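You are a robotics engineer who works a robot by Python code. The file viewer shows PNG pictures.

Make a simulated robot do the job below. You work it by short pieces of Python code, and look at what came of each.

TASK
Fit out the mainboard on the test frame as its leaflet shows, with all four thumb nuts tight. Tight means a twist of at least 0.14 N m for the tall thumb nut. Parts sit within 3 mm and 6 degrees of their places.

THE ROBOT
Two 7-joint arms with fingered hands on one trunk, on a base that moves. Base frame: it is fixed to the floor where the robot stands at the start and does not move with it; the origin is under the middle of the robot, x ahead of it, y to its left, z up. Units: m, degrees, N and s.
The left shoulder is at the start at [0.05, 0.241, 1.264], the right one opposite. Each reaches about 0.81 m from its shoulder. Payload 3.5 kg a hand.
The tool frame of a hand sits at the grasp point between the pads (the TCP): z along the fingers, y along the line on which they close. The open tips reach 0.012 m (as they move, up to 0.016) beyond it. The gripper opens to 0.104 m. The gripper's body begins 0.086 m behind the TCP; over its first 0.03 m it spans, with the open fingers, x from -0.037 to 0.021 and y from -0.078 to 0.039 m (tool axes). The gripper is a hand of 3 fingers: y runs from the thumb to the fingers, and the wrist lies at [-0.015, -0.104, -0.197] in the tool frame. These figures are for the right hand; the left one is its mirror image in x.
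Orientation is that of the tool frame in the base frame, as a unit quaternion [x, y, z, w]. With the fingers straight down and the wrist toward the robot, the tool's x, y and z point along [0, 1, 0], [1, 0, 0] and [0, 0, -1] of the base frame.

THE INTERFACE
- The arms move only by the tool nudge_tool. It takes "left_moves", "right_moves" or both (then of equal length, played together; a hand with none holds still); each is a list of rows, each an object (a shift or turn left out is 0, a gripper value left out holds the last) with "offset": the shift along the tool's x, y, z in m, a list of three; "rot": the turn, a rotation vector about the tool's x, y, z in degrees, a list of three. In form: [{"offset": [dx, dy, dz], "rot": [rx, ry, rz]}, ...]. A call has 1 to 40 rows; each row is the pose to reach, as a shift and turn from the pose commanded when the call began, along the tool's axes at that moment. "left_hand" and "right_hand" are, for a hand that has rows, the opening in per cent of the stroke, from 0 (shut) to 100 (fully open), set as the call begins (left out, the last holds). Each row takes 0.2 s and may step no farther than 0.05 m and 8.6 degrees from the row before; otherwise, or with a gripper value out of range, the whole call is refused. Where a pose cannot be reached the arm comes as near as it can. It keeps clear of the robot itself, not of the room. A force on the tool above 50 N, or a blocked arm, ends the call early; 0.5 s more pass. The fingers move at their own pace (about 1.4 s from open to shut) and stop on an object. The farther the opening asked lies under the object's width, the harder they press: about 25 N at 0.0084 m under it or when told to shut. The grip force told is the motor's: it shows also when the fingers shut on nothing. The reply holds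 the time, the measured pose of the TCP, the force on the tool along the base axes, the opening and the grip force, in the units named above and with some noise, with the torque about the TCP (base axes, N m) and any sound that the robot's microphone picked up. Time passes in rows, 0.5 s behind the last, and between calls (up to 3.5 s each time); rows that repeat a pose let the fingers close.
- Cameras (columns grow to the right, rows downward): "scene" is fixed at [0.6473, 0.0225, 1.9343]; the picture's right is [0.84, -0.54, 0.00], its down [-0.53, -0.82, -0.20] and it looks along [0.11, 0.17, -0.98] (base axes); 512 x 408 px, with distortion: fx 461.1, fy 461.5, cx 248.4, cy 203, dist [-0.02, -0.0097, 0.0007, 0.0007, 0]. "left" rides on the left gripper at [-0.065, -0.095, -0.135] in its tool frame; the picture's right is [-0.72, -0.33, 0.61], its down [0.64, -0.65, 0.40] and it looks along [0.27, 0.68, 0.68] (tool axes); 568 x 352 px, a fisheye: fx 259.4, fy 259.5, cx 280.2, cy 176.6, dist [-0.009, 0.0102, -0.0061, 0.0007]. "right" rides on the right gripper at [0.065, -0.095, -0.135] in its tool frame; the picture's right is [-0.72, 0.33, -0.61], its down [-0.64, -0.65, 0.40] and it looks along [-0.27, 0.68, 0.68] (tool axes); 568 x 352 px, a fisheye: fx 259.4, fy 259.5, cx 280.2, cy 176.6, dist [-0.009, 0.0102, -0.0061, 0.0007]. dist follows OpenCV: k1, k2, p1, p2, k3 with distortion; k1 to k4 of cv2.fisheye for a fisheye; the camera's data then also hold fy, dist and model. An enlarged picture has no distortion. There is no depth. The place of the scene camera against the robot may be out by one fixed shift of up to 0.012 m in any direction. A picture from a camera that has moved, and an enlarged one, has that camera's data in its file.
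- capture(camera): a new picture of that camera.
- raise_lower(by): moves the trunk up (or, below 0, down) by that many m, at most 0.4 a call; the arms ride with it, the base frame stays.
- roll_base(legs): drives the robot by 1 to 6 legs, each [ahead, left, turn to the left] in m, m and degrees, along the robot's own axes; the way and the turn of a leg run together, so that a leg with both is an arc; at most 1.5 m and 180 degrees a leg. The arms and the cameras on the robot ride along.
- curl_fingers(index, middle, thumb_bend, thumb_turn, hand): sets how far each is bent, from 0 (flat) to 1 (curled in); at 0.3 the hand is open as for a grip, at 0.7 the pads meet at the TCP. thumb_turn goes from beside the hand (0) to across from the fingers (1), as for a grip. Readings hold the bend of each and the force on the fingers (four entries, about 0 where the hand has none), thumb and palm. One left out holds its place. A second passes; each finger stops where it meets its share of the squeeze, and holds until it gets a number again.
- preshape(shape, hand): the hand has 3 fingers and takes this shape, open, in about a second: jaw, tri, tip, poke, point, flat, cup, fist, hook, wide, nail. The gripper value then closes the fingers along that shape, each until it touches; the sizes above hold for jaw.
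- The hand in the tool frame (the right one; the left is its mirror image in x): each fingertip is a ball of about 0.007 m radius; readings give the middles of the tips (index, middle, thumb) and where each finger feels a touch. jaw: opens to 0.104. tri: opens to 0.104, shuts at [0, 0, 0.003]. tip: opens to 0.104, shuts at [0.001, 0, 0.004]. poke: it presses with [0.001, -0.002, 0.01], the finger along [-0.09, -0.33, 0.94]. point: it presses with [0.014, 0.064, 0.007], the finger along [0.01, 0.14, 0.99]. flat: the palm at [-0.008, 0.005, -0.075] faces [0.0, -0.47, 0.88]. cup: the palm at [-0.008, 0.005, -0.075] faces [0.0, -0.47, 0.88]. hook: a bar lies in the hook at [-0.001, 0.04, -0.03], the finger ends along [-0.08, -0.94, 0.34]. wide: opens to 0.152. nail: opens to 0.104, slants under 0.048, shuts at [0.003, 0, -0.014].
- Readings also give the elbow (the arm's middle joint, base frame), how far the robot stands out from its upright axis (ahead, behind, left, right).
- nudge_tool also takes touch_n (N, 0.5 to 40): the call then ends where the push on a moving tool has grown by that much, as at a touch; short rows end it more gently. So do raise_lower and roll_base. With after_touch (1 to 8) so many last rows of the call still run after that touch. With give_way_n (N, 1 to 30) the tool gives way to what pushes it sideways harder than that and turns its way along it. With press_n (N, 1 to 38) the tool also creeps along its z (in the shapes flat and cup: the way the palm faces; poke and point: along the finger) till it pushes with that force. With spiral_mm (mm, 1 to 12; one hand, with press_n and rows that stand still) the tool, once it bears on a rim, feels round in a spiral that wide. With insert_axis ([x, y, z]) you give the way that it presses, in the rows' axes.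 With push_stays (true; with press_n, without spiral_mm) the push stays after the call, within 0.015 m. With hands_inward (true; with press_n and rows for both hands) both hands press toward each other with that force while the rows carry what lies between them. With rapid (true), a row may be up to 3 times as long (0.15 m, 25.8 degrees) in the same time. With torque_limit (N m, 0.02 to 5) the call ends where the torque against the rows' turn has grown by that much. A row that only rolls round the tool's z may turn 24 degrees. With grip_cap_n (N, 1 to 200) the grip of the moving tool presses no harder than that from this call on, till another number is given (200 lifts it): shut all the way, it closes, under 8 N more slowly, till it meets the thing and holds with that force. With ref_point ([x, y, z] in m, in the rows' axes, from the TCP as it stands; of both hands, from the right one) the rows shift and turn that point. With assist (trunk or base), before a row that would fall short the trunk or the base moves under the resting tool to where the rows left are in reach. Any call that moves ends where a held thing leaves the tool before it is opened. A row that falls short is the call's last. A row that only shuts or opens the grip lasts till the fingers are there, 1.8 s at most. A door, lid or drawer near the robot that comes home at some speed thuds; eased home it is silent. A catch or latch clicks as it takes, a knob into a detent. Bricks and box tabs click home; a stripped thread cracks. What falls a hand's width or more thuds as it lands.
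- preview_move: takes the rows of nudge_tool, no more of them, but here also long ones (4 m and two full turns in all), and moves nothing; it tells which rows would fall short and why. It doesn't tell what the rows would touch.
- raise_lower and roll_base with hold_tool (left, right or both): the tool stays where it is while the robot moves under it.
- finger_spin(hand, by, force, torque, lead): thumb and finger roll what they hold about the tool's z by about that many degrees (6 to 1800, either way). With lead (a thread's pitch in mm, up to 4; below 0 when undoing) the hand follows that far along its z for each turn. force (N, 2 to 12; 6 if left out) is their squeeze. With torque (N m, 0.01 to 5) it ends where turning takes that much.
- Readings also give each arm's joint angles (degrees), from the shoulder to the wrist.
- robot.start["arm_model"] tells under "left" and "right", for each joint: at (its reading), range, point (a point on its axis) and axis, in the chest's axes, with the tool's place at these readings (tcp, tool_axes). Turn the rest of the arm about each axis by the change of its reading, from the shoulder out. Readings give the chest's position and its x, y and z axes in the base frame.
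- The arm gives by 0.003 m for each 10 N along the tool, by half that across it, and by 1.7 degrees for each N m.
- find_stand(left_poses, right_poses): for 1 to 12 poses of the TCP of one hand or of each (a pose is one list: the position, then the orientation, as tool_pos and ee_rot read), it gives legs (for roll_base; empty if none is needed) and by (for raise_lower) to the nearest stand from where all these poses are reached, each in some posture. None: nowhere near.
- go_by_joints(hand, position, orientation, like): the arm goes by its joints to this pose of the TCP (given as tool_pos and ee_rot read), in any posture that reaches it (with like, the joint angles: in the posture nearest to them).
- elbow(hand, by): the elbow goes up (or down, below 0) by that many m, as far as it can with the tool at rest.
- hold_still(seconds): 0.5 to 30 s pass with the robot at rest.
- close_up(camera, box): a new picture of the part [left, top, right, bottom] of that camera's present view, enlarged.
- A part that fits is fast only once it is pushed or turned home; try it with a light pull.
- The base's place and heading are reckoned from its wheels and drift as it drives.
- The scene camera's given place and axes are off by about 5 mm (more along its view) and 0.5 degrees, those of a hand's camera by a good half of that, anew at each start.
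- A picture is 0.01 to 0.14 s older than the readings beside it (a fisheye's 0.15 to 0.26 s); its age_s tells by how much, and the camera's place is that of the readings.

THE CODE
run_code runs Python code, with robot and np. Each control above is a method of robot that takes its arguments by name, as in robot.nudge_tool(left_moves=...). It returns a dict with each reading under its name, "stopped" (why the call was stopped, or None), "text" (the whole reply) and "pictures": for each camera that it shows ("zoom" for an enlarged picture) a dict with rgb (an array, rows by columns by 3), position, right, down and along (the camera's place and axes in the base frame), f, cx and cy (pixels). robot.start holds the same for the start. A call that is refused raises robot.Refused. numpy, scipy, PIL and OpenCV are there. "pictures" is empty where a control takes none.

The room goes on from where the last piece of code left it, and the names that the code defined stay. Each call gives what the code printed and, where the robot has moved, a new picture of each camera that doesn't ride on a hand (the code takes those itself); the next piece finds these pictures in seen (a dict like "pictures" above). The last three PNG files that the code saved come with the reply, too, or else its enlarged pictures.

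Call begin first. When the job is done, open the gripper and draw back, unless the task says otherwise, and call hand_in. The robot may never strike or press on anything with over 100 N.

Request:
begin()

```text
The code runs in /workdir/runs/start0.
time: 0.0
left_tool_pos: [0.4044, 0.298, 1.1243]
left_ee_rot: [0.707, 0.707, 0.0, 0.0]
left_ft_force: [0.4, -0.1, -0.3]
left_torque: [0.01, 0.0, 0.01]
left_opening: 0.1036
left_grasp_force: 0.2
left_shape: jaw
left_bend: [0.3, 0.3, 0.3, 0.97]
left_finger forces: [0.0, 0.1, 0.0, 0.0, 0.0, 0.0]
left_fingertips: [[-0.0053, 0.0573, 0.0042], [0.0102, 0.0594, 0.0037], [0.0002, -0.059, 0.0022]]
left_joint angles: [39.4, 47.8, -4.9, 137.1, 54.0, -114.8, 39.9]
left_elbow: [0.1893, 0.4594, 1.1106]
right_tool_pos: [0.4622, -0.0849, 1.0262]
right_ee_rot: [0.707, 0.707, 0.001, 0.0]
right_ft_force: [0.0, -0.2, -0.3]
right_torque: [0.0, -0.01, 0.01]
right_opening: 0.1037
right_grasp_force: 0.0
right_shape: jaw
right_bend: [0.3, 0.3, 0.3, 0.97]
right_finger forces: [0.1, 0.0, 0.0, 0.0, 0.0, 0.1]
right_fingertips: [[0.0064, 0.0576, 0.004], [-0.0113, 0.0591, 0.0039], [0.0002, -0.0587, 0.0018]]
right_joint angles: [35.0, 0.9, -30.3, 120.1, -3.0, -113.6, 29.0]
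right_elbow: [0.2251, -0.2288, 1.0178]
trunk travel left (down, up): [-0.359, 0.395]
robot x, y, heading: [-0.0016, 0.0004, 0.0]
stands out: [0.538, 0.24, 0.539, 0.303]
chest position: [0.0311, 0.0004, 1.266]
chest axes: [[0.9964, 0.0, -0.0848], [0.0, 1.0, 0.0], [0.0848, 0.0, 0.9964]]
at 0 s; pictures: scene
```

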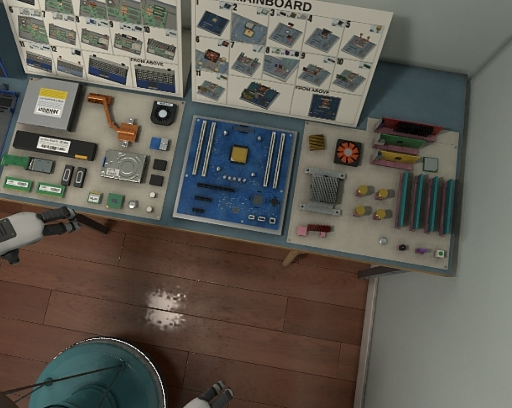

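```python
from PIL import Image
print(robot.start.keys())
print({k:v for k,v in robot.start['pictures']['scene'].items() if k!='rgb'})
print(robot.start['arm_model'])
def save(p,name):
    Image.fromarray(p['rgb']).save(name)
r=robot.close_up(camera='scene',box=[185,0,400,135]); save(r['pictures']['zoom'],'a.png')
print(r['text']); print({k:v for k,v in r['pictures']['zoom'].items() if k!='rgb'}, r['pictures']['zoom']['rgb'].shape)
r=robot.close_up(camera='scene',box=[160,100,310,245]); save(r['pictures']['zoom'],'b.png')
r=robot.close_up(camera='scene',box=[285,105,475,285]); save(r['pictures']['zoom'],'c.png')
```

```text
dict_keys(['stopped', 'text', 'time', 'left_tool_pos', 'left_ee_rot', 'left_ft_force', 'left_torque', 'left_opening', 'left_grasp_force', 'left_shape', 'left_bend', 'left_finger forces', 'left_fingertips', 'left_joint angles', 'left_elbow', 'right_tool_pos', 'right_ee_rot', 'right_ft_force', 'right_torque', 'right_opening', 'right_grasp_force', 'right_shape', 'right_bend', 'right_finger forces', 'right_fingertips', 'right_joint angles', 'right_elbow', 'trunk travel left (down, up)', 'robot x, y, heading', 'stands out', 'chest position', 'chest axes', 'pictures', 'arm_model'])
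{'position': array([0.6473, 0.0225, 1.9343]), 'right': array([ 0.8386, -0.5448,  0.    ]), 'down': array([-0.534 , -0.8219, -0.1982]), 'along': array([ 0.108 ,  0.1662, -0.9802]), 'f': 461.1, 'cx': 248.4, 'cy': 203.0, 'fy': 461.5, 'dist': array([-0.02  , -0.0097,  0.0007,  0.0007,  0.    ]), 'model': 'radial', 'age_s': 0.02}
{'left': {'at': [39.39, 47.82, -4.87, 137.13, 53.97, -114.83, 39.88], 'range': [[-66.0, 170.0], [-23.0, 147.0], [-147.0, 147.0], [2.0, 144.0], [-164.0, 164.0], [-115.0, 115.0], [-172.0, 172.0]], 'point': [[0.02, 0.1735, 0.0], [0.02, 0.2405, 0.0], [0.0586, 0.3076, -0.0469], [0.1718, 0.4624, -0.1397], [0.2184, 0.4238, -0.0683], [0.2636, 0.3137, 0.0789], [0.3003, 0.3137, 0.0379]], 'axis': [[0.0, -1.0, 0.0], [0.7728, 0.0, 0.6346], [-0.4261, -0.7411, 0.5189], [0.4031, -0.669, -0.6245], [-0.2387, 0.5819, -0.7775], [-0.4773, -0.7675, -0.4279], [-0.6673, -0.0002, 0.7448]], 'slides': [False, False, False, False, False, False, False], 'tcp': [0.3844, 0.2986, -0.1088], 'tool_axes': [[-0.0002, 1.0, 0.0001], [0.9964, 0.0002, 0.0847], [0.0847, 0.0001, -0.9964]]}, 'right': {'at': [34.96, 0.86, -30.27, 120.07, -2.97, -113.64, 28.95], 'range': [[-66.0, 170.0], [-23.0, 147.0], [-147.0, 147.0], [2.0, 144.0], [-164.0, 164.0], [-115.0, 115.0], [-172.0, 172.0]], 'point': [[0.02, -0.1735, 0.0], [0.02, -0.2405, 0.0], [0.0718, -0.2419, -0.0741], [0.2132, -0.2306, -0.2331], [0.2671, -0.1841, -0.1722], [0.3294, -0.1001, -0.0144], [0.3661, -0.1001, -0.0554]], 'axis': [[0.0, -1.0, 0.0], [-0.8196, 0.0, -0.5729], [0.5729, -0.015, -0.8195], [0.4058, -0.8635, 0.2995], [0.3293, 0.4438, 0.8334], [0.3611, -0.8748, 0.3231], [0.6672, 0.0003, -0.7449]], 'slides': [False, False, False, False, False, False, False], 'tcp': [0.4502, -0.085, -0.2021], 'tool_axes': [[-0.0005, 1.0, -0.0001], [0.9964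, 0.0005, 0.0846], [0.0846, -0.0001, -0.9964]]}}
2.37 times; it has an f, cx and cy of its own
{'position': array([0.6473, 0.0225, 1.9343]), 'right': array([ 0.8386, -0.5448,  0.    ]), 'down': array([-0.534 , -0.8219, -0.1982]), 'along': array([ 0.108 ,  0.1662, -0.9802]), 'f': 1090.8, 'cx': 150.9, 'cy': 509.9, 'age_s': 0.02} (410, 512, 3)
at 0 s; pictures: a.png, b.png, c.png
```

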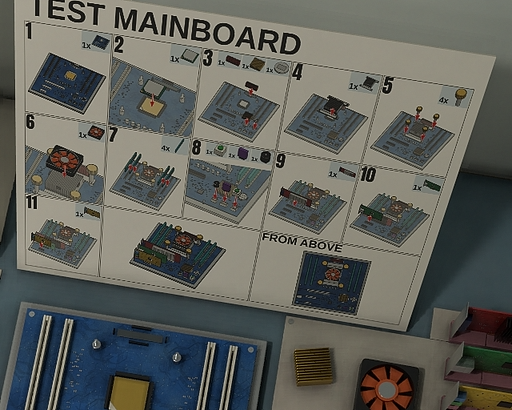

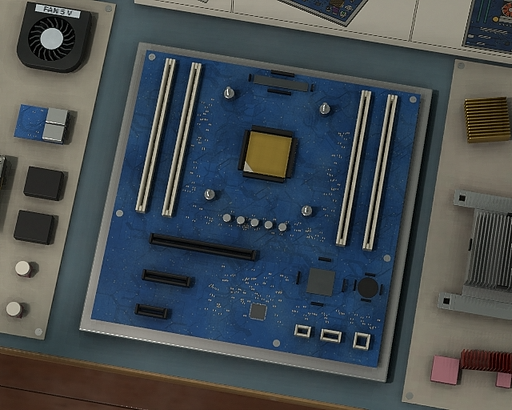

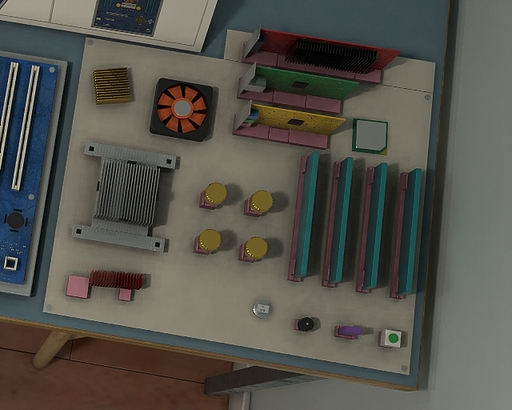

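```python
def zoom(cam,box,name=None):
    r=robot.close_up(camera=cam,box=[int(b) for b in box]); p=r['pictures']['zoom']
    if name: save(p,name)
    return p
zoom('scene',[190,0,275,68],'a.png')
zoom('scene',[262,8,347,76],'b.png')
zoom('scene',[310,15,395,83],'c.png')
```

```text
at 0 s; pictures: a.png, b.png, c.png
```

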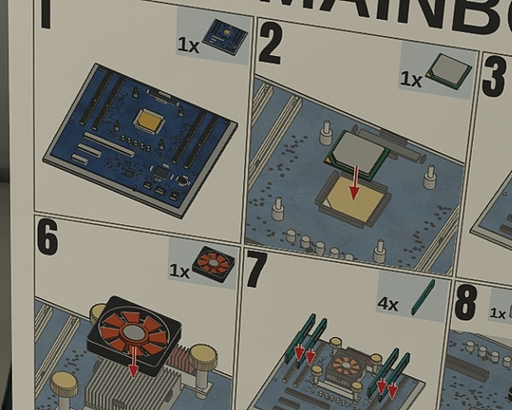

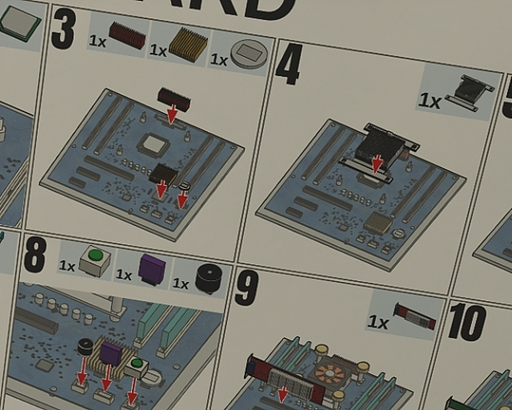

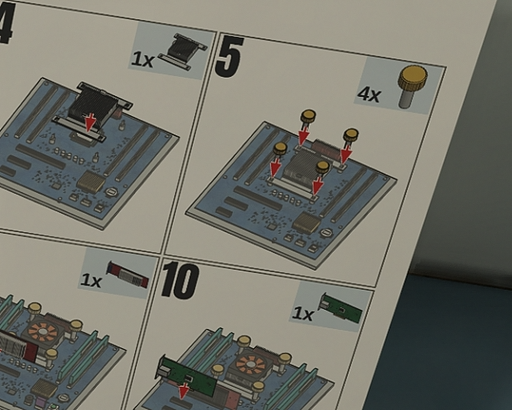

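```python
zoom('scene',[185,42,270,110],'a.png')
zoom('scene',[230,52,315,120],'b.png')
zoom('scene',[290,60,375,128],'c.png')
```

```text
at 0 s; pictures: a.png, b.png, c.png
```

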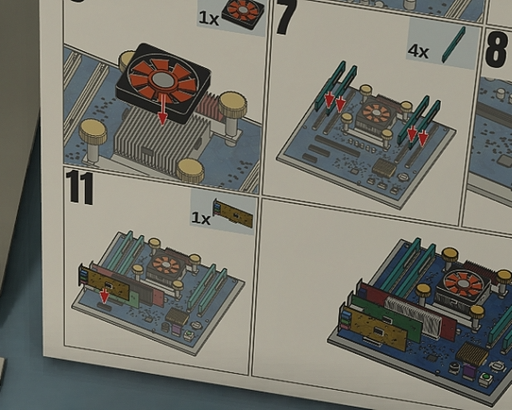

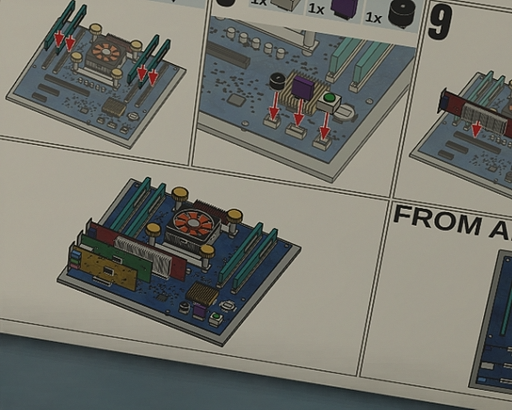

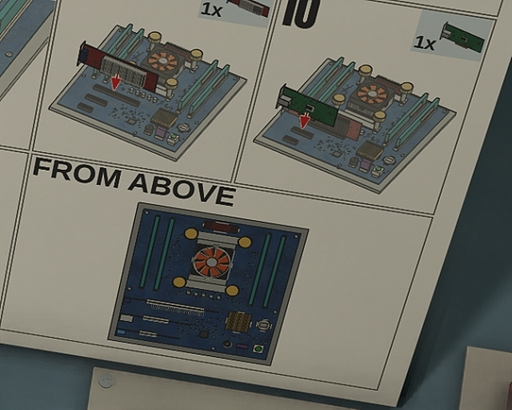

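```python
import time
r=robot.capture(camera='left'); pl=r['pictures']['left']; save(pl,'a.png')
print({k:v for k,v in pl.items() if k!='rgb'})
r=robot.capture(camera='right'); pr=r['pictures']['right']; save(pr,'b.png')
print({k:v for k,v in pr.items() if k!='rgb'})
print([m for m in dir(robot) if not m.startswith('_')])
```

```text
{'position': array([0.3086, 0.2344, 1.2593]), 'right': array([-0.3252, -0.7186, -0.6147]), 'down': array([-0.6524,  0.641 , -0.4043]), 'along': array([ 0.6845,  0.2696, -0.6772]), 'f': 259.4, 'cx': 280.2, 'cy': 176.6, 'fy': 259.5, 'dist': array([-0.009 ,  0.0102, -0.0061,  0.0007]), 'model': 'fisheye', 'age_s': 0.193}
{'position': array([ 0.3673, -0.0217,  1.1609]), 'right': array([ 0.3262, -0.7182,  0.6146]), 'down': array([-0.6518, -0.6418, -0.4041]), 'along': array([ 0.6846, -0.2688, -0.6774]), 'f': 259.4, 'cx': 280.2, 'cy': 176.6, 'fy': 259.5, 'dist': array([-0.009 ,  0.0102, -0.0061,  0.0007]), 'model': 'fisheye', 'age_s': 0.207}
['Refused', 'start']
at 0 s; pictures: a.png, b.png
```

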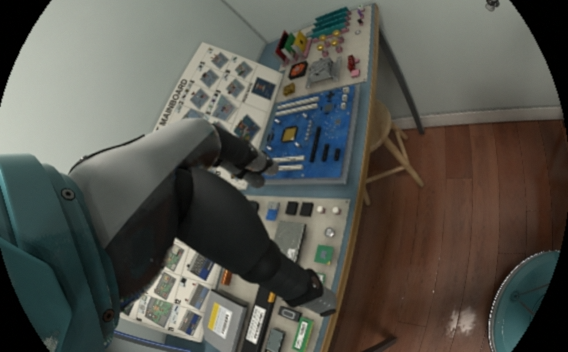

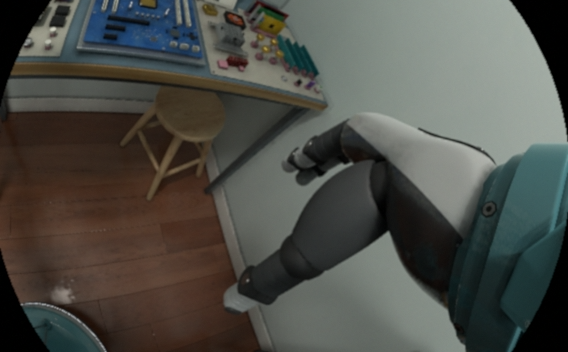

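```python
src = r'''
import numpy as np, cv2
from PIL import Image, ImageDraw
from scipy.spatial.transform import Rotation as Rot
np.set_printoptions(precision=4,suppress=True,linewidth=150)
def save(p,name):
    Image.fromarray(p['rgb'] if isinstance(p,dict) else p).save(name)
def camR(p):
    M=np.array([p['right'],p['down'],p['along']],float).T
    U,S,Vt=np.linalg.svd(M); return U@Vt
def ray(p,u,v):
    x=(u-p['cx'])/p['f']; y=(v-p['cy'])/p.get('fy',p['f'])
    m=p.get('model',None)
    if m=='fisheye':
        k=p['dist']; td=np.hypot(x,y); t=td
        for _ in range(10):
            t=td/(1+k[0]*t**2+k[1]*t**4+k[2]*t**6+k[3]*t**8)
        s=np.sin(t)/max(td,1e-9); d=np.array([x*s,y*s,np.cos(t)])
    elif m=='radial':
        q=cv2.undistortPoints(np.array([[[x,y]]],float),np.eye(3),np.array(p['dist'],float))[0,0]
        d=np.array([q[0],q[1],1.])
    else: d=np.array([x,y,1.])
    d=camR(p)@d
    return np.array(p['position'],float), d/np.linalg.norm(d)
def proj(p,P):
    P=np.asarray(P,float); sh=P.shape[:-1]
    c=(P.reshape(-1,3)-p['position'])@camR(p)
    m=p.get('model',None)
    if m=='fisheye':
        k=p['dist']; r=np.hypot(c[:,0],c[:,1]); t=np.arctan2(r,c[:,2])
        td=t*(1+k[0]*t**2+k[1]*t**4+k[2]*t**6+k[3]*t**8)
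        x=c[:,0]*td/np.maximum(r,1e-12); y=c[:,1]*td/np.maximum(r,1e-12)
    else:
        x=c[:,0]/c[:,2]; y=c[:,1]/c[:,2]
        if m=='radial':
            k1,k2,p1,p2,k3=p['dist']; r2=x*x+y*y; g=1+k1*r2+k2*r2**2+k3*r2**3
            x,y=x*g+2*p1*x*y+p2*(r2+2*x*x), y*g+p1*(r2+2*y*y)+2*p2*x*y
    return np.stack([p['cx']+p['f']*x,p['cy']+p.get('fy',p['f'])*y],-1).reshape(sh+(2,))
def onz(p,u,v,z):
    o,d=ray(p,u,v); return o+d*(z-o[2])/d[2]
def tri(obs):
    A=np.zeros((3,3)); b=np.zeros(3); rs=[]
    for p,u,v in obs:
        o,d=ray(p,u,v); M=np.eye(3)-np.outer(d,d); A+=M; b+=M@o; rs.append((o,M))
    X=np.linalg.solve(A,b)
    return X,[round(float(np.linalg.norm(M@(X-o))),4) for o,M in rs]
def zoom(cam,box,name=None):
    r=robot.close_up(camera=cam,box=[int(round(b)) for b in box]); p=r['pictures']['zoom']
    if name: save(p,name)
    return p
def cap(cam,name=None):
    p=robot.capture(camera=cam)['pictures'][cam]
    if name: save(p,name)
    return p
def info(p): print({k:v for k,v in p.items() if k!='rgb'},p['rgb'].shape)
'''
open('lib1.py','w').write(src); exec(src)
zl=zoom('left',[250,70,390,200],'a.png'); info(zl)
zr=zoom('right',[70,0,230,100],'b.png'); info(zr)
zs=zoom('scene',[165,105,305,240],'c.png'); info(zs)
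```

```text
{'position': array([0.3086, 0.2344, 1.2593]), 'right': array([-0.3252, -0.7186, -0.6147]), 'down': array([-0.6524,  0.641 , -0.4043]), 'along': array([ 0.6845,  0.2696, -0.6772]), 'f': 937.4, 'cx': 116.4, 'cy': 457.6, 'age_s': 0.193} (568, 568, 3)
{'position': array([ 0.3673, -0.0217,  1.1609]), 'right': array([ 0.3262, -0.7182,  0.6146]), 'down': array([-0.6518, -0.6418, -0.4041]), 'along': array([ 0.6846, -0.2688, -0.6774]), 'f': 483.4, 'cx': 665.6, 'cy': 637.9, 'age_s': 0.207} (568, 568, 3)
{'position': array([0.6473, 0.0225, 1.9343]), 'right': array([ 0.8386, -0.5448,  0.    ]), 'down': array([-0.534 , -0.8219, -0.1982]), 'along': array([ 0.108 ,  0.1662, -0.9802]), 'f': 1398.2, 'cx': 296.8, 'cy': 297.4, 'age_s': 0.02} (410, 512, 3)
at 0 s; pictures: a.png, b.png, c.png
```

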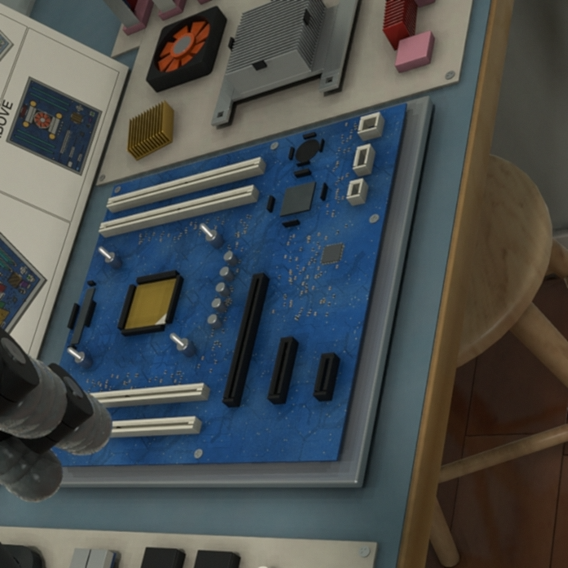

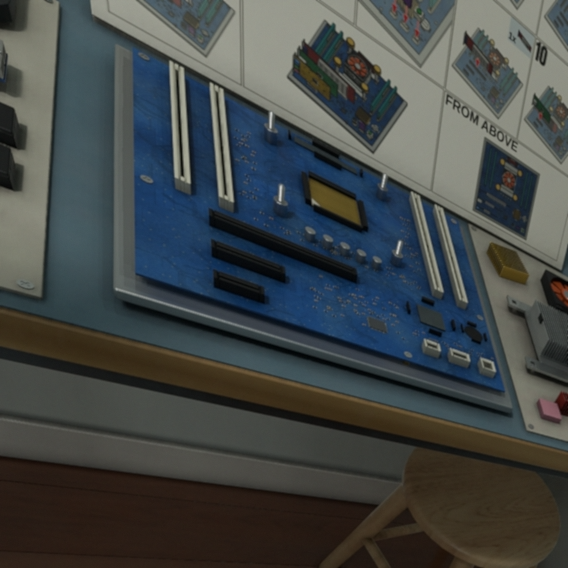

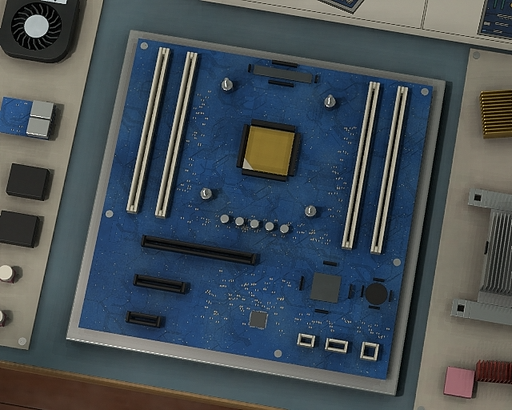

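```python
pts={
 'scr_lm':[(zs,109,214),(zl,198,454),(zr,147,179)],
 'scr_front':[(zs,278,353.5),(zl,374,218.5),(zr,408,355)],
 'chip':[(zs,258.5,319.5),(zl,332,254),(zr,377,325)],
 'scr_rm':[(zs,397,262),(zl,274.5,146)],
 'FL':[(zs,77,328),(zl,341,461),(zr,135,273)],
 'FR':[(zs,385,378),(zl,407,103),(zr,505,391)],
}
for k,o in pts.items():
    print(k,tri(o), tri(o[1:]) if len(o)>2 else '')
```

```text
scr_lm (array([0.6799, 0.3469, 0.8472]), [0.0021, 0.003, 0.003]) (array([0.6878, 0.3521, 0.84  ]), [0.0003, 0.0003])
scr_front (array([0.7318, 0.1799, 0.8458]), [0.003, 0.0037, 0.0015]) (array([0.7394, 0.1827, 0.8397]), [0.0005, 0.0005])
chip (array([0.7335, 0.2111, 0.8454]), [0.0028, 0.0035, 0.0015]) (array([0.7408, 0.2143, 0.8396]), [0.0005, 0.0005])
scr_rm (array([0.851 , 0.1904, 0.8442]), [0.0026, 0.0026]) 
FL (array([0.6103, 0.2814, 0.8471]), [0.0023, 0.0028, 0.0032]) (array([0.6164, 0.285 , 0.8404]), [0.0011, 0.0011])
FR (array([0.7913, 0.1178, 0.8443]), [0.0026, 0.0029, 0.0014]) (array([0.7969, 0.1193, 0.8404]), [0.0011, 0.0011])
at 0 s; pictures: none, as the robot has not moved
```

```python
src=r'''
def rect(p,O,ex,ey,xr,yr,z,res,grid=None,name=None):
    # picture right = ex, picture up = ey (3-vectors), origin O (xy), height z
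    xs=np.arange(xr[0],xr[1],res); ys=np.arange(yr[1],yr[0],-res)
    X,Y=np.meshgrid(xs,ys)
    P=np.array([O[0],O[1],z])+X[...,None]*np.array(ex)+Y[...,None]*np.array(ey)
    uv=proj(p,P).astype(np.float32)
    im=cv2.remap(np.ascontiguousarray(p['rgb']),uv[...,0],uv[...,1],cv2.INTER_CUBIC)
    if grid:
        I=Image.fromarray(im); d=ImageDraw.Draw(I,'RGBA')
        for g in np.arange(np.ceil(xr[0]/grid),xr[1]/grid)*grid:
            c=(g-xr[0])/res; d.line([c,0,c,im.shape[0]],fill=(255,255,0,70)); d.text((c+2,2),'%d'%round(g*1000),fill=(255,255,0,255))
        for g in np.arange(np.ceil(yr[0]/grid),yr[1]/grid)*grid:
            c=(yr[1]-g)/res; d.line([0,c,im.shape[1],c],fill=(255,255,0,70)); d.text((2,c+1),'%d'%round(g*1000),fill=(255,255,0,255))
        im=np.array(I)
    if name: save(im,name)
    return im
'''
open('lib2.py','w').write(src); exec(src)
th=np.radians(47.5); EY=np.array([np.cos(th),np.sin(th),0]); EX=np.array([np.sin(th),-np.cos(th),0])
O=np.array([0.6164,0.285,0])
def toB(P): d=np.array(P)-O; return np.array([d@EX,d@EY,P[2]])
ps=dict(robot.start['pictures']['scene']); 
shift=np.array([0.0085,0.0045,-0.002])
z1=zoom('scene',[150,80,480,290]); z1['position']=z1['position']+shift
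rect(z1,O,EX,EY,(-0.1,0.75),(-0.15,0.4),0.83,0.0008,0.05,'a.png')
ps['position']=ps['position']+shift
print('robot',toB([0,0,0]))
for n,(u,v) in dict(wall1=(370,280),wall2=(355,400)).items(): print(n,toB(onz(ps,u,v,0)))
for n,(u,v) in dict(tab1=(456,277),tab2=(467,76),tab3=(100,215)).items(): print(n,toB(onz(ps,u,v,0.825)))
for n,(u,v) in dict(stoolfoot=(284,264)).items(): print(n,toB(onz(ps,u,v,0.0)))
for n,(u,v) in dict(f1=(148,198),f2=(122,144),tl=(207,191)).items(): print(n,toB(onz(pr,u,v,0.0)))
print('seat',tri([(pl,376,125),(pr,190,112)]))
for zz in (0.45,0.5): print([toB(onz(pr,u,v,zz)) for u,v in [(190,139),(158,105),(224,120)]])
```

```text
robot [-0.2619 -0.6266  0.    ]
wall1 [ 0.6891 -0.0157  0.    ]
wall2 [ 0.6849 -0.4912  0.    ]
tab1 [ 0.6838 -0.0383  0.825 ]
tab2 [0.6738 0.4853 0.825 ]
tab3 [-0.1864 -0.0319  0.825 ]
stoolfoot [ 0.3278 -0.0092  0.    ]
f1 [ 0.3245 -0.0054  0.    ]
f2 [0.2236 0.2843 0.    ]
tl [0.6481 0.0044 0.    ]
seat (array([0.9086, 0.1059, 0.5576]), [0.0116, 0.0116])
[array([0.3857, 0.0424, 0.45  ]), array([0.2828, 0.1801, 0.45  ]), array([0.5483, 0.1354, 0.45  ])]
[array([0.3602, 0.0117, 0.5   ]), array([0.2646, 0.1397, 0.5   ]), array([0.5114, 0.0981, 0.5   ])]
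at 0 s; pictures: a.png
```

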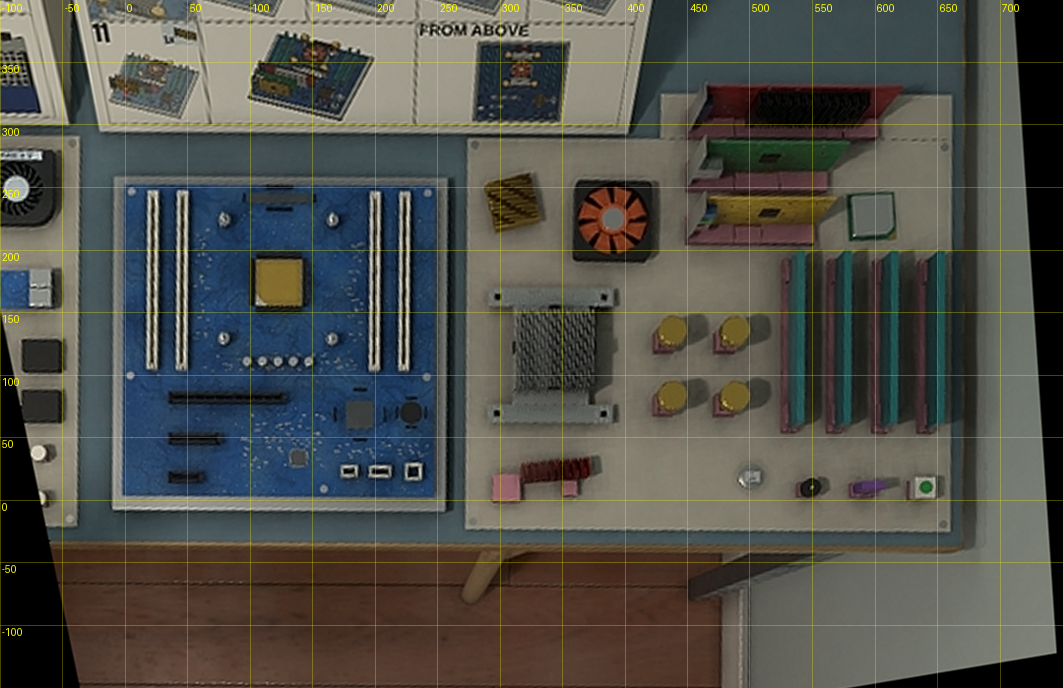

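```python
zoom('scene',[365,110,450,178],'a.png')
zoom('scene',[375,200,460,268],'b.png')
zoom('scene',[290,170,375,238+4],'c.png')
```

```text
at 0 s; pictures: a.png, b.png, c.png
```

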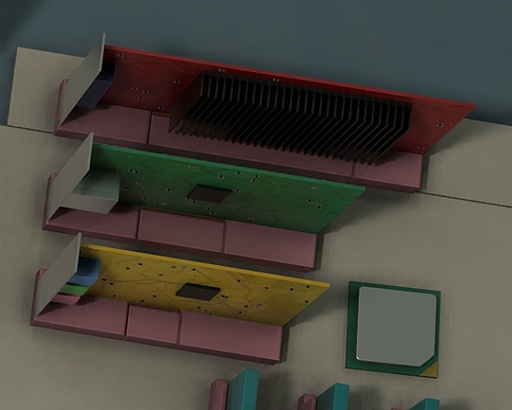

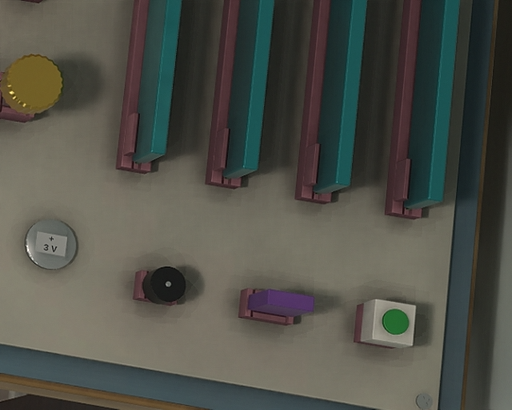

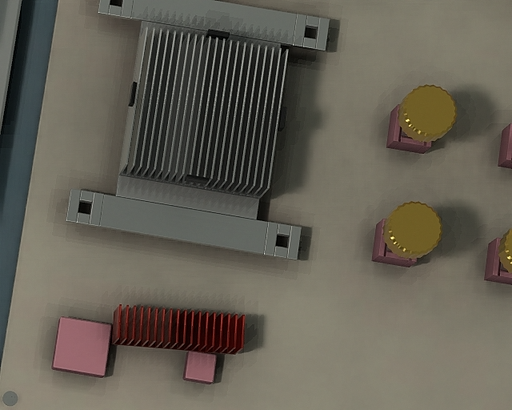

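```python
src=r'''
from scipy.optimize import least_squares
AM=robot.start['arm_model']
def fk_chest(hand,q,full=False):
    m=AM[hand]; R=np.eye(3); t=np.zeros(3); pts=[]
    for i in range(7):
        p=np.array(m['point'][i]); a=np.array(m['axis'][i]); a=a/np.linalg.norm(a)
        pts.append(R@p+t)
        Ri=Rot.from_rotvec(a*np.radians(q[i]-m['at'][i])).as_matrix()
        t=t+R@(p-Ri@p); R=R@Ri
    T=R@np.array(m['tcp'])+t; A=R@np.array(m['tool_axes']).T
    return (T,A,np.array(pts)) if full else (T,A)
def ik_chest(hand,P,A,q0,w=0.0,margin=3):
    rg=np.array(AM[hand]['range'],float); lo=rg[:,0]+margin; hi=rg[:,1]-margin
    q0=np.clip(np.array(q0,float),lo+.01,hi-.01)
    def f(q):
        T,B=fk_chest(hand,q)
        return np.r_[(T-P)*100,Rot.from_matrix(B@A.T).as_rotvec()*20,(q-q0)*(w+1e-4)]
    s=least_squares(f,q0,bounds=(lo,hi),max_nfev=60)
    return s.x,np.linalg.norm(s.fun[:6])
'''
open('lib3.py','w').write(src); exec(src)
for h in ('left','right'):
    q=robot.start[h+'_joint angles']; T,A,pts=fk_chest(h,q,True)
    C=np.array(robot.start['chest axes']).T; c=np.array(robot.start['chest position'])
    print(h,C@T+c,robot.start[h+'_tool_pos']); print((pts@C.T+c)); print(robot.start[h+'_elbow'])
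    print(np.linalg.norm(pts[1]-pts[3]),np.linalg.norm(pts[3]-pts[5]))
    T,A,pts=fk_chest(h,[0,0,0,0,0,0,0],True); print(T,A,pts)
def Rpsi(psi):  # tool axes in base, psi = direction of tool y in bench frame (deg from +X)
    y=np.cos(np.radians(psi))*EX+np.sin(np.radians(psi))*EY; z=np.array([0,0,-1.]); return np.array([np.cross(y,z),y,z]).T
def fromB(x,y,z): return np.array([O[0],O[1],z])+x*EX+y*EY
def pose(x,y,z,psi): return list(fromB(x,y,z))+list(Rot.from_matrix(Rpsi(psi)).as_quat())
ps_=[pose(0.53,0.305,0.92,90),pose(0.645,0.12,0.87,0),pose(0.598,0.228,0.84,90),pose(0.08,0.02,0.9,90),pose(0.125,0.175,0.85,90)]
for h in ('left','right'):
    r=robot.find_stand(**{h+'_poses':ps_}); print(r['text'])
```

```text
left [0.405  0.2987 1.1249] [0.4044, 0.298, 1.1243]
[[0.051  0.1739 1.2643]
 [0.051  0.2409 1.2643]
 [0.0855 0.308  1.2143]
 [0.1905 0.4627 1.1122]
 [0.243  0.4241 1.1794]
 [0.3006 0.3141 1.3222]
 [0.3337 0.314  1.2782]]
[0.1893, 0.4594, 1.1106]
0.30298339675844244 0.27986584512719237
[-0.0151  0.2255 -0.8004] [[ 0.0001  0.7987 -0.6017]
 [ 1.     -0.      0.0001]
 [ 0.0001 -0.6017 -0.7987]] [[ 0.02    0.1735  0.    ]
 [ 0.02    0.2405  0.    ]
 [ 0.0201  0.2405 -0.0905]
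 [ 0.0488  0.2405 -0.3016]
 [ 0.0201  0.2405 -0.3907]
 [ 0.0201  0.2406 -0.58  ]
 [ 0.0201  0.2406 -0.635 ]]
right [ 0.4628 -0.0847  1.0268] [0.4622, -0.0849, 1.0262]
[[ 0.051  -0.1731  1.2643]
 [ 0.051  -0.2401  1.2643]
 [ 0.0964 -0.2416  1.1861]
 [ 0.2239 -0.2304  1.0158]
 [ 0.2827 -0.1838  1.0719]
 [ 0.358  -0.0997  1.2239]
 [ 0.3912 -0.0998  1.18  ]]
[0.2251, -0.2288, 1.0178]
0.30291889821029483 0.2799328130395014
[-0.0154 -0.2255 -0.8004] [[ 0.      0.7986 -0.6019]
 [ 1.     -0.0001 -0.0001]
 [-0.0001 -0.6019 -0.7986]] [[ 0.02   -0.1735  0.    ]
 [ 0.02   -0.2405  0.    ]
 [ 0.02   -0.2405 -0.0904]
 [ 0.0487 -0.2405 -0.3016]
 [ 0.0199 -0.2405 -0.3907]
 [ 0.0199 -0.2405 -0.58  ]
 [ 0.0199 -0.2405 -0.635 ]]
legs: [[0.675, -0.225, 0.0]]
by: 0.0
legs: [[0.525, -0.075, 0.0], [0.0, 0.0, 60.0]]
by: 0.0
at 0 s; pictures: scene
```

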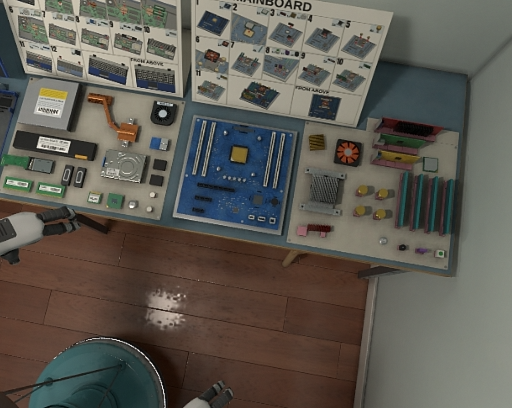

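```python
tgt=fromB(0.12,-0.36,0); print(tgt)
r=robot.roll_base(legs=[[float(tgt[0]),float(tgt[1]),0],[0,0,47.5]]); print(r['text'])
```

```text
[ 0.4617 -0.0615  0.    ]
time: 4.8
left_tool_pos: [0.5132, 0.4434, 1.1237]
left_ee_rot: [0.353, 0.936, 0.0, 0.001]
left_ft_force: [0.0, -0.7, -0.1]
left_torque: [0.02, -0.05, 0.01]
left_opening: 0.1036
left_grasp_force: 0.1
left_shape: jaw
left_bend: [0.3, 0.3, 0.3, 0.97]
left_finger forces: [0.1, 0.0, 0.1, 0.1, 0.0, 0.1]
left_fingertips: [[-0.0053, 0.0573, 0.0042], [0.0102, 0.0594, 0.0037], [0.0002, -0.059, 0.0022]]
left_joint angles: [39.3, 47.8, -4.8, 137.2, 54.0, -114.8, 39.9]
left_elbow: [0.2522, 0.3901, 1.1123]
right_tool_pos: [0.8394, 0.234, 1.0265]
right_ee_rot: [0.353, 0.936, 0.0, 0.0]
right_ft_force: [0.7, 0.0, 0.3]
right_torque: [0.02, -0.04, 0.01]
right_opening: 0.1037
right_grasp_force: 0.0
right_shape: jaw
right_bend: [0.3, 0.3, 0.3, 0.97]
right_finger forces: [0.0, 0.0, 0.0, 0.1, 0.0, 0.1]
right_fingertips: [[0.0064, 0.0576, 0.004], [-0.0113, 0.0591, 0.0039], [0.0002, -0.0587, 0.0018]]
right_joint angles: [35.0, 0.8, -30.3, 120.0, -3.0, -113.7, 29.0]
right_elbow: [0.7902, -0.0416, 1.0156]
trunk travel left (down, up): [-0.359, 0.395]
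robot x, y, heading: [0.4676, -0.06, 48.6]
stands out: [0.538, 0.24, 0.54, 0.303]
chest position: [0.4927, -0.0348, 1.2645]
chest axes: [[0.6583, 0.7479, -0.0847], [-0.7507, 0.6607, -0.0003], [0.0557, 0.0638, 0.9964]]
at 5 s; pictures: scene
```

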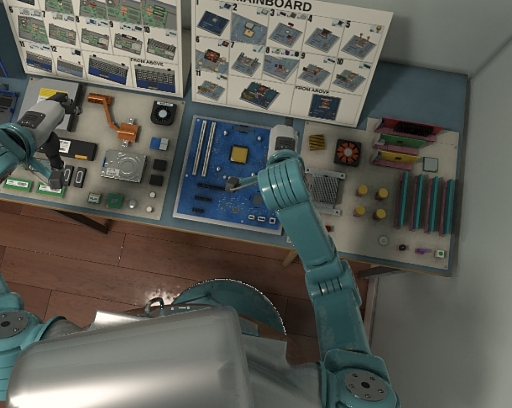

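```python
src=r'''
S={}
def upd(r):
    for k,v in r.items():
        if k not in ('pictures','text'): S[k]=v
    return r
def cur(h): return np.array(S[h+'_tool_pos'],float), Rot.from_quat(S[h+'_ee_rot']).as_matrix()
def toB(P):
    P=np.asarray(P,float); d=P-O; return np.stack([d@EX,d@EY,P[...,2]],-1)
def vB(v): v=np.asarray(v,float); return np.array([v@EX,v@EY,v[2]])
def fromB(x,y=None,z=None):
    if y is None: x,y,z=x
    return np.array([O[0],O[1],z])+x*EX+y*EY
def dirB(v): return v[0]*EX+v[1]*EY+np.array([0,0,v[2]])
def Rpsi(psi,tilt=0,roll=0):
    y=np.cos(np.radians(psi))*EX+np.sin(np.radians(psi))*EY; z=np.array([0,0,-1.])
    return np.array([np.cross(y,z),y,z]).T@Rot.from_euler('XY',[tilt,roll],degrees=True).as_matrix()
def psi_of(R): y=vB(R[:,1]); return np.degrees(np.arctan2(y[1],y[0]))
def st(h):
    P,R=cur(h)
    print(h,'B',(toB(P)*1000).round(1),'psi %.1f'%psi_of(R),'z',vB(R[:,2]).round(3),'F',vB(S[h+'_ft_force']).round(1),'T',vB(S[h+'_torque']).round(2),'open',S[h+'_opening'],'grip',S[h+'_grasp_force'],'q',np.round(S[h+'_joint angles']).astype(int).tolist(),'elb',(toB(S[h+'_elbow'])*1000).round(),'stop',S.get('stopped'))
def rows_to(h,way,step=0.03,rstep=7.0,P0=None,R0=None):
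    if P0 is None: P0,R0=cur(h)
    rows=[]; Pa,Ra=P0,R0
    for Pb,Rb in way:
        rv=Rot.from_matrix(Ra.T@Rb).as_rotvec()
        n=max(1,int(np.ceil(max(np.linalg.norm(Pb-Pa)/step,np.degrees(np.linalg.norm(rv))/rstep))))
        for i in range(1,n+1):
            P=Pa+(Pb-Pa)*i/n; R=Ra@Rot.from_rotvec(rv*i/n).as_matrix()
            rows.append({'offset':[float(x) for x in R0.T@(P-P0)],'rot':[float(x) for x in np.degrees(Rot.from_matrix(R0.T@R).as_rotvec())]})
        Pa,Ra=Pb,Rb
    return rows
def nud(h,rows,grip=None,**kw):
    a={h+'_moves':rows}
    if grip is not None: a[h+'_hand']=float(grip)
    return upd(robot.nudge_tool(**a,**kw))
def go(h,B,psi=None,R=None,step=0.03,rstep=7.0,show=True,**kw):
    P0,R0=cur(h)
    if R is None: R=R0 if psi is None else Rpsi(psi)
    r=nud(h,rows_to(h,[(fromB(B),R)],step,rstep),**kw)
    if show: st(h)
    return r
def prev(h,B,psi=None,R=None):
    P0,R0=cur(h)
    if R is None: R=R0 if psi is None else Rpsi(psi)
    r=robot.preview_move(**{h+'_moves':rows_to(h,[(fromB(B),R)],0.04,8)}); print(r['text']); return r
'''
open('lib4.py','w').write(src); exec(src)
upd(r); st('left'); st('right')
pl=cap('left','a.png'); pr=cap('right','b.png')
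print(r.keys())
prev('right',(0.2,0.1,0.98),90)
```

```text
left B [-183.1   47.1 1123.7] psi 91.2 z [ 0.002  0.001 -1.   ] F [ 0.5 -0.5 -0.1] T [ 0.05 -0.02  0.01] open 0.1036 grip 0.1 q [39, 48, -5, 137, 54, -115, 40] elb [-340. -169. 1112.] stop None
right B [ 198.9  113.1 1026.5] psi 91.2 z [ 0.  0. -1.] F [0.5 0.5 0.3] T [ 0.04 -0.02  0.01] open 0.1037 grip 0.0 q [35, 1, -30, 120, -3, -114, 29] elb [ 349. -123. 1016.] stop None
dict_keys(['stopped', 'text', 'time', 'left_tool_pos', 'left_ee_rot', 'left_ft_force', 'left_torque', 'left_opening', 'left_grasp_force', 'left_shape', 'left_bend', 'left_finger forces', 'left_fingertips', 'left_joint angles', 'left_elbow', 'right_tool_pos', 'right_ee_rot', 'right_ft_force', 'right_torque', 'right_opening', 'right_grasp_force', 'right_shape', 'right_bend', 'right_finger forces', 'right_fingertips', 'right_joint angles', 'right_elbow', 'trunk travel left (down, up)', 'robot x, y, heading', 'stands out', 'chest position', 'chest axes', 'pictures'])
every row is in reach
right fingertips at the last pose, as now bent (base frame): [[0.867, 0.27, 0.976], [0.88, 0.259, 0.975], [0.793, 0.179, 0.977]]
at 5 s; pictures: scene, a.png, b.png
```

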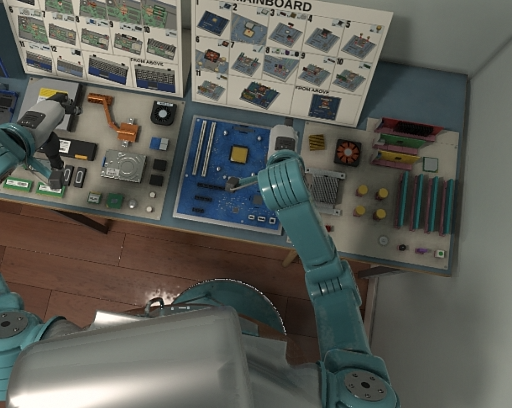

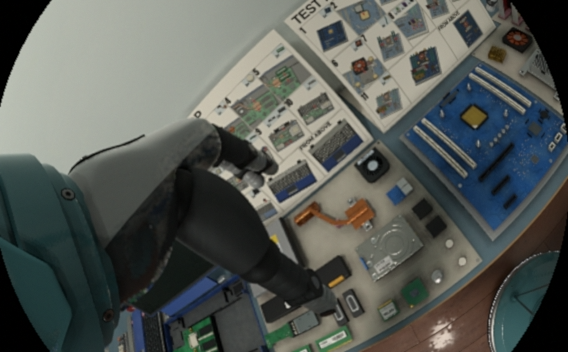

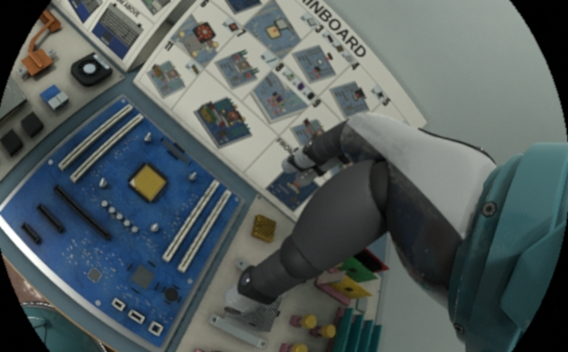

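```python
src=r'''
CAMT={'right':(np.array([0.065,-0.095,-0.135]),np.array([[-0.72,0.33,-0.61],[-0.64,-0.65,0.40],[-0.27,0.68,0.68]]).T)}
def virt(p,T,size,n=700,up=None,aspect=1.0):
    o=np.array(p['position']); a=np.array(T)-o; D=np.linalg.norm(a); a/=D
    if up is None: up=np.array([0,0,1.]) if abs(a[2])<0.93 else EY
    r=np.cross(a,up); r/=np.linalg.norm(r); d=np.cross(a,r)
    w=n; h=int(n*aspect)
    return dict(position=o,right=r,down=d,along=a,f=n*D/size,cx=(w-1)/2,cy=(h-1)/2,w=w,h=h)
def warp(p,v):
    U,V=np.meshgrid(np.arange(v['w']),np.arange(v['h']))
    D=((U-v['cx'])/v['f'])[...,None]*v['right']+((V-v['cy'])/v['f'])[...,None]*v['down']+v['along']
    uv=proj(p,np.array(p['position'])+D).astype(np.float32)
    im=cv2.remap(np.ascontiguousarray(p['rgb']),uv[...,0],uv[...,1],cv2.INTER_CUBIC)
    H,W=p['rgb'].shape[:2]
    ok=(uv[...,0]>1)&(uv[...,0]<W-2)&(uv[...,1]>1)&(uv[...,1]<H-2)&((D@camR(p)[:,2])>0)
    return im,ok
def fix(p,cam): return p
def look(cam,B,size,name=None,n=700,up=None,aspect=1.0,p0=None,gain=1.0):
    p=fix(cap(cam),cam) if p0 is None else p0
    v=virt(p,fromB(B),size,n,up,aspect)
    e=np.linspace(0,1,9); bd=[(x*(v['w']-1),y*(v['h']-1)) for x in e for y in e if x in(0,1) or y in(0,1)]
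    uv=proj(p,np.array([ray(v,*b)[0]+ray(v,*b)[1] for b in bd]))
    H,W=p['rgb'].shape[:2]
    box=[max(0,uv[:,0].min()),max(0,uv[:,1].min()),min(W,uv[:,0].max()),min(H,uv[:,1].max())]
    im,ok=warp(p,v)
    try:
        z=fix(zoom(cam,box),cam); im2,ok2=warp(z,v); im[ok2]=im2[ok2]; v['zoom']=z; v['ok']=ok2
    except robot.Refused as e: print('refused',e)
    if gain!=1: im=np.clip(im.astype(float)*gain,0,255).astype(np.uint8)
    v['rgb']=im; v['raw']=p
    if name: save(im,name)
    return v
'''
open('lib5.py','w').write(src); exec(src)
v=look('right',(0.08,0.36,1.02),0.16,'a.png',n=800,gain=1.3)
v=look('right',(0.2,0.36,1.02),0.16,'b.png',n=800,gain=1.3)
v=look('right',(0.13,0.32,0.90),0.16,'c.png',n=800,gain=1.3)
```

```text
at 5 s; pictures: a.png, b.png, c.png
```

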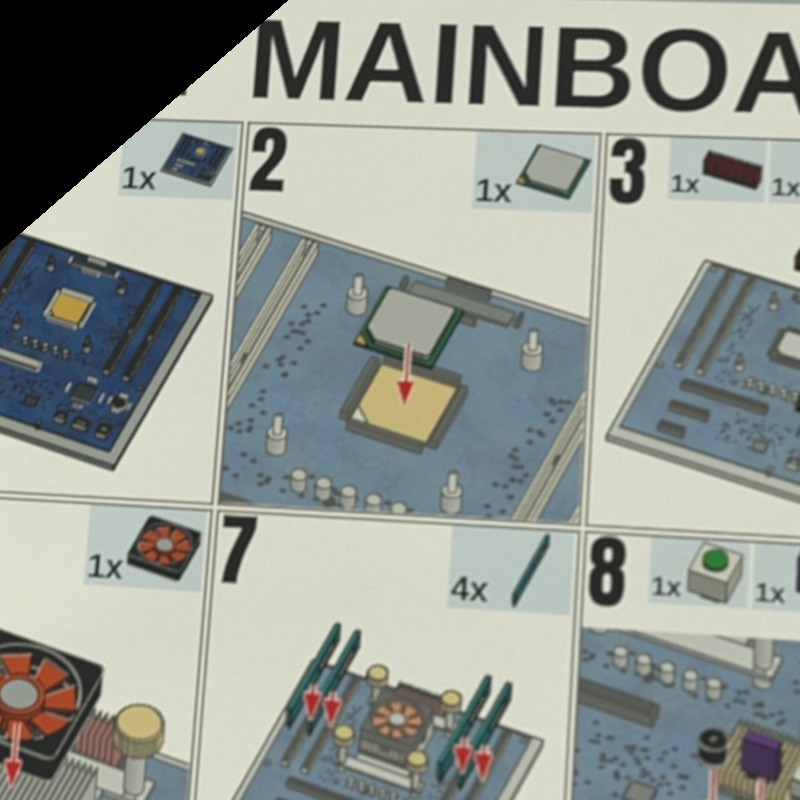

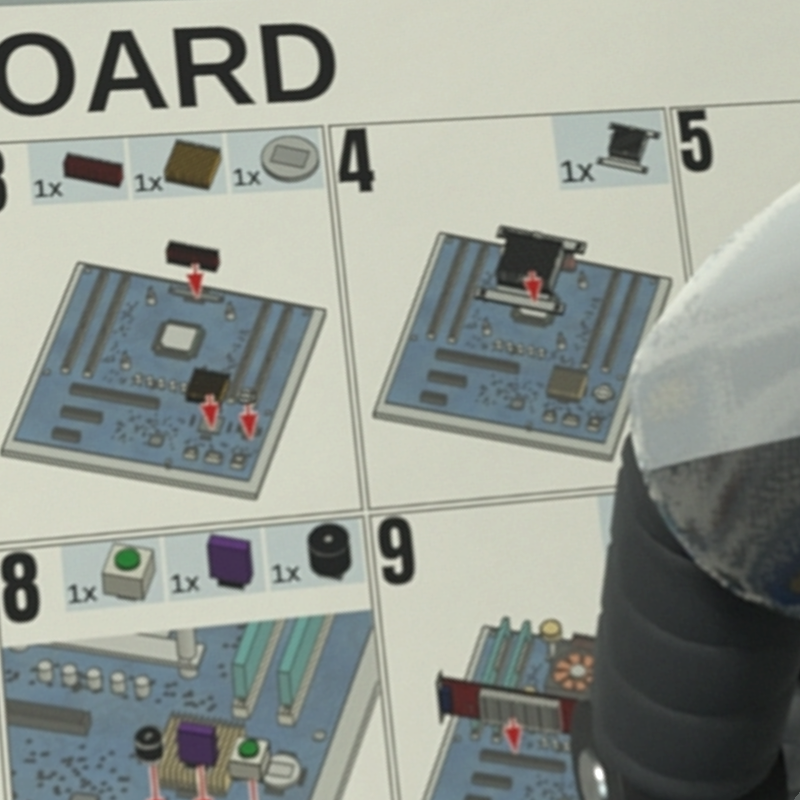

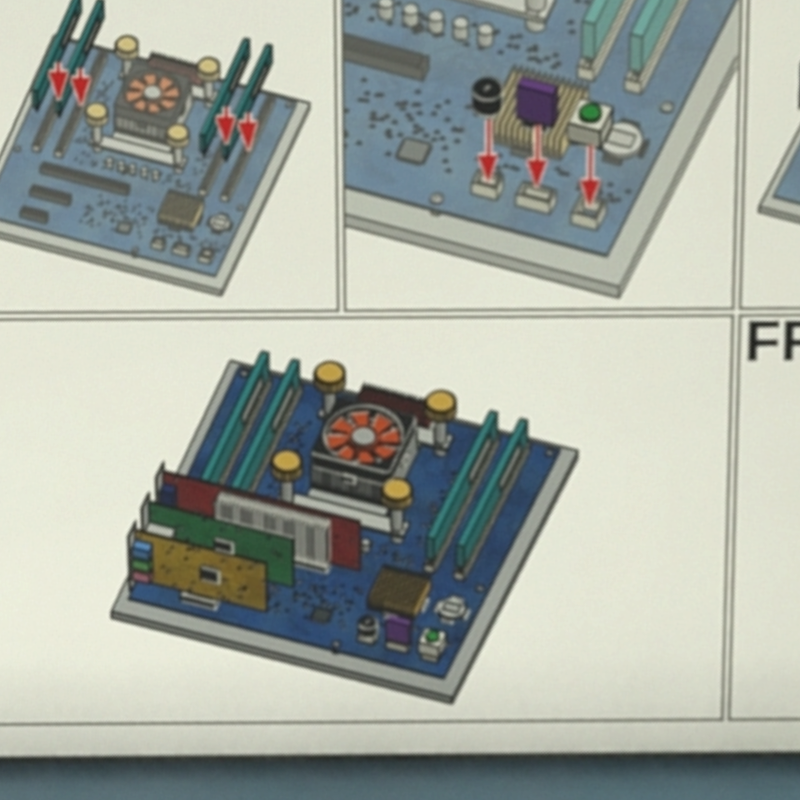

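```python
go('right',(0.2,0.1,0.96),90)
L=[]
for i in range(6):
    r=upd(robot.hold_still(seconds=0.5)); p=cap('right'); P,R=cur('right')
    print(P,S['right_ee_rot'],p['position'],p['right'],R.T@(p['position']-P))
print(R.T@camR(p))
v=look('right',(0.125,0.125,0.84),0.3,'a.png',n=900,gain=1.3)
v=look('right',(0.19,0.05,0.84),0.12,'b.png',n=800,gain=1.3)
v=look('right',(0.30,0.32,0.88),0.15,'c.png',n=800,gain=1.3)
```

```text
right B [201.1 100.3 959.2] psi 90.2 z [ 0.004  0.001 -1.   ] F [0.1 0.6 0. ] T [-0.01 -0.01  0.02] open 0.1037 grip 0.0 q [30, 12, -40, 120, 1, -104, 42] elb [ 402. -149. 1003.] stop None
[0.8325 0.2232 0.9595] [0.361, 0.933, 0.0, 0.001] [0.719  0.1949 1.0937] [ 0.7513 -0.2392  0.6152] [ 0.0646 -0.0972 -0.1344]
[0.8324 0.2231 0.9594] [0.361, 0.933, 0.0, 0.001] [0.719  0.1949 1.0937] [ 0.7513 -0.2393  0.6151] [ 0.0646 -0.0971 -0.1345]
[0.8324 0.2231 0.9593] [0.364, 0.931, 0.0, 0.002] [0.7196 0.1947 1.095 ] [ 0.749  -0.2485  0.6142] [ 0.0631 -0.0972 -0.1361]
[0.8324 0.2232 0.9594] [0.364, 0.931, 0.0, 0.001] [0.7195 0.1947 1.0951] [ 0.7491 -0.2485  0.6141] [ 0.0634 -0.0974 -0.1359]
[0.8324 0.2231 0.9594] [0.364, 0.931, 0.0, 0.001] [0.7195 0.1947 1.0951] [ 0.7491 -0.2485  0.6141] [ 0.0634 -0.0973 -0.1359]
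[0.8324 0.2231 0.9594] [0.364, 0.931, 0.0, 0.001] [0.7195 0.1947 1.0951] [ 0.7491 -0.2484  0.6141] [ 0.0634 -0.0973 -0.1359]
[[-0.7201 -0.6397 -0.2689]
 [ 0.326  -0.654   0.6827]
 [-0.6125  0.4039  0.6794]]
at 9 s; pictures: scene, a.png, b.png, c.png
```

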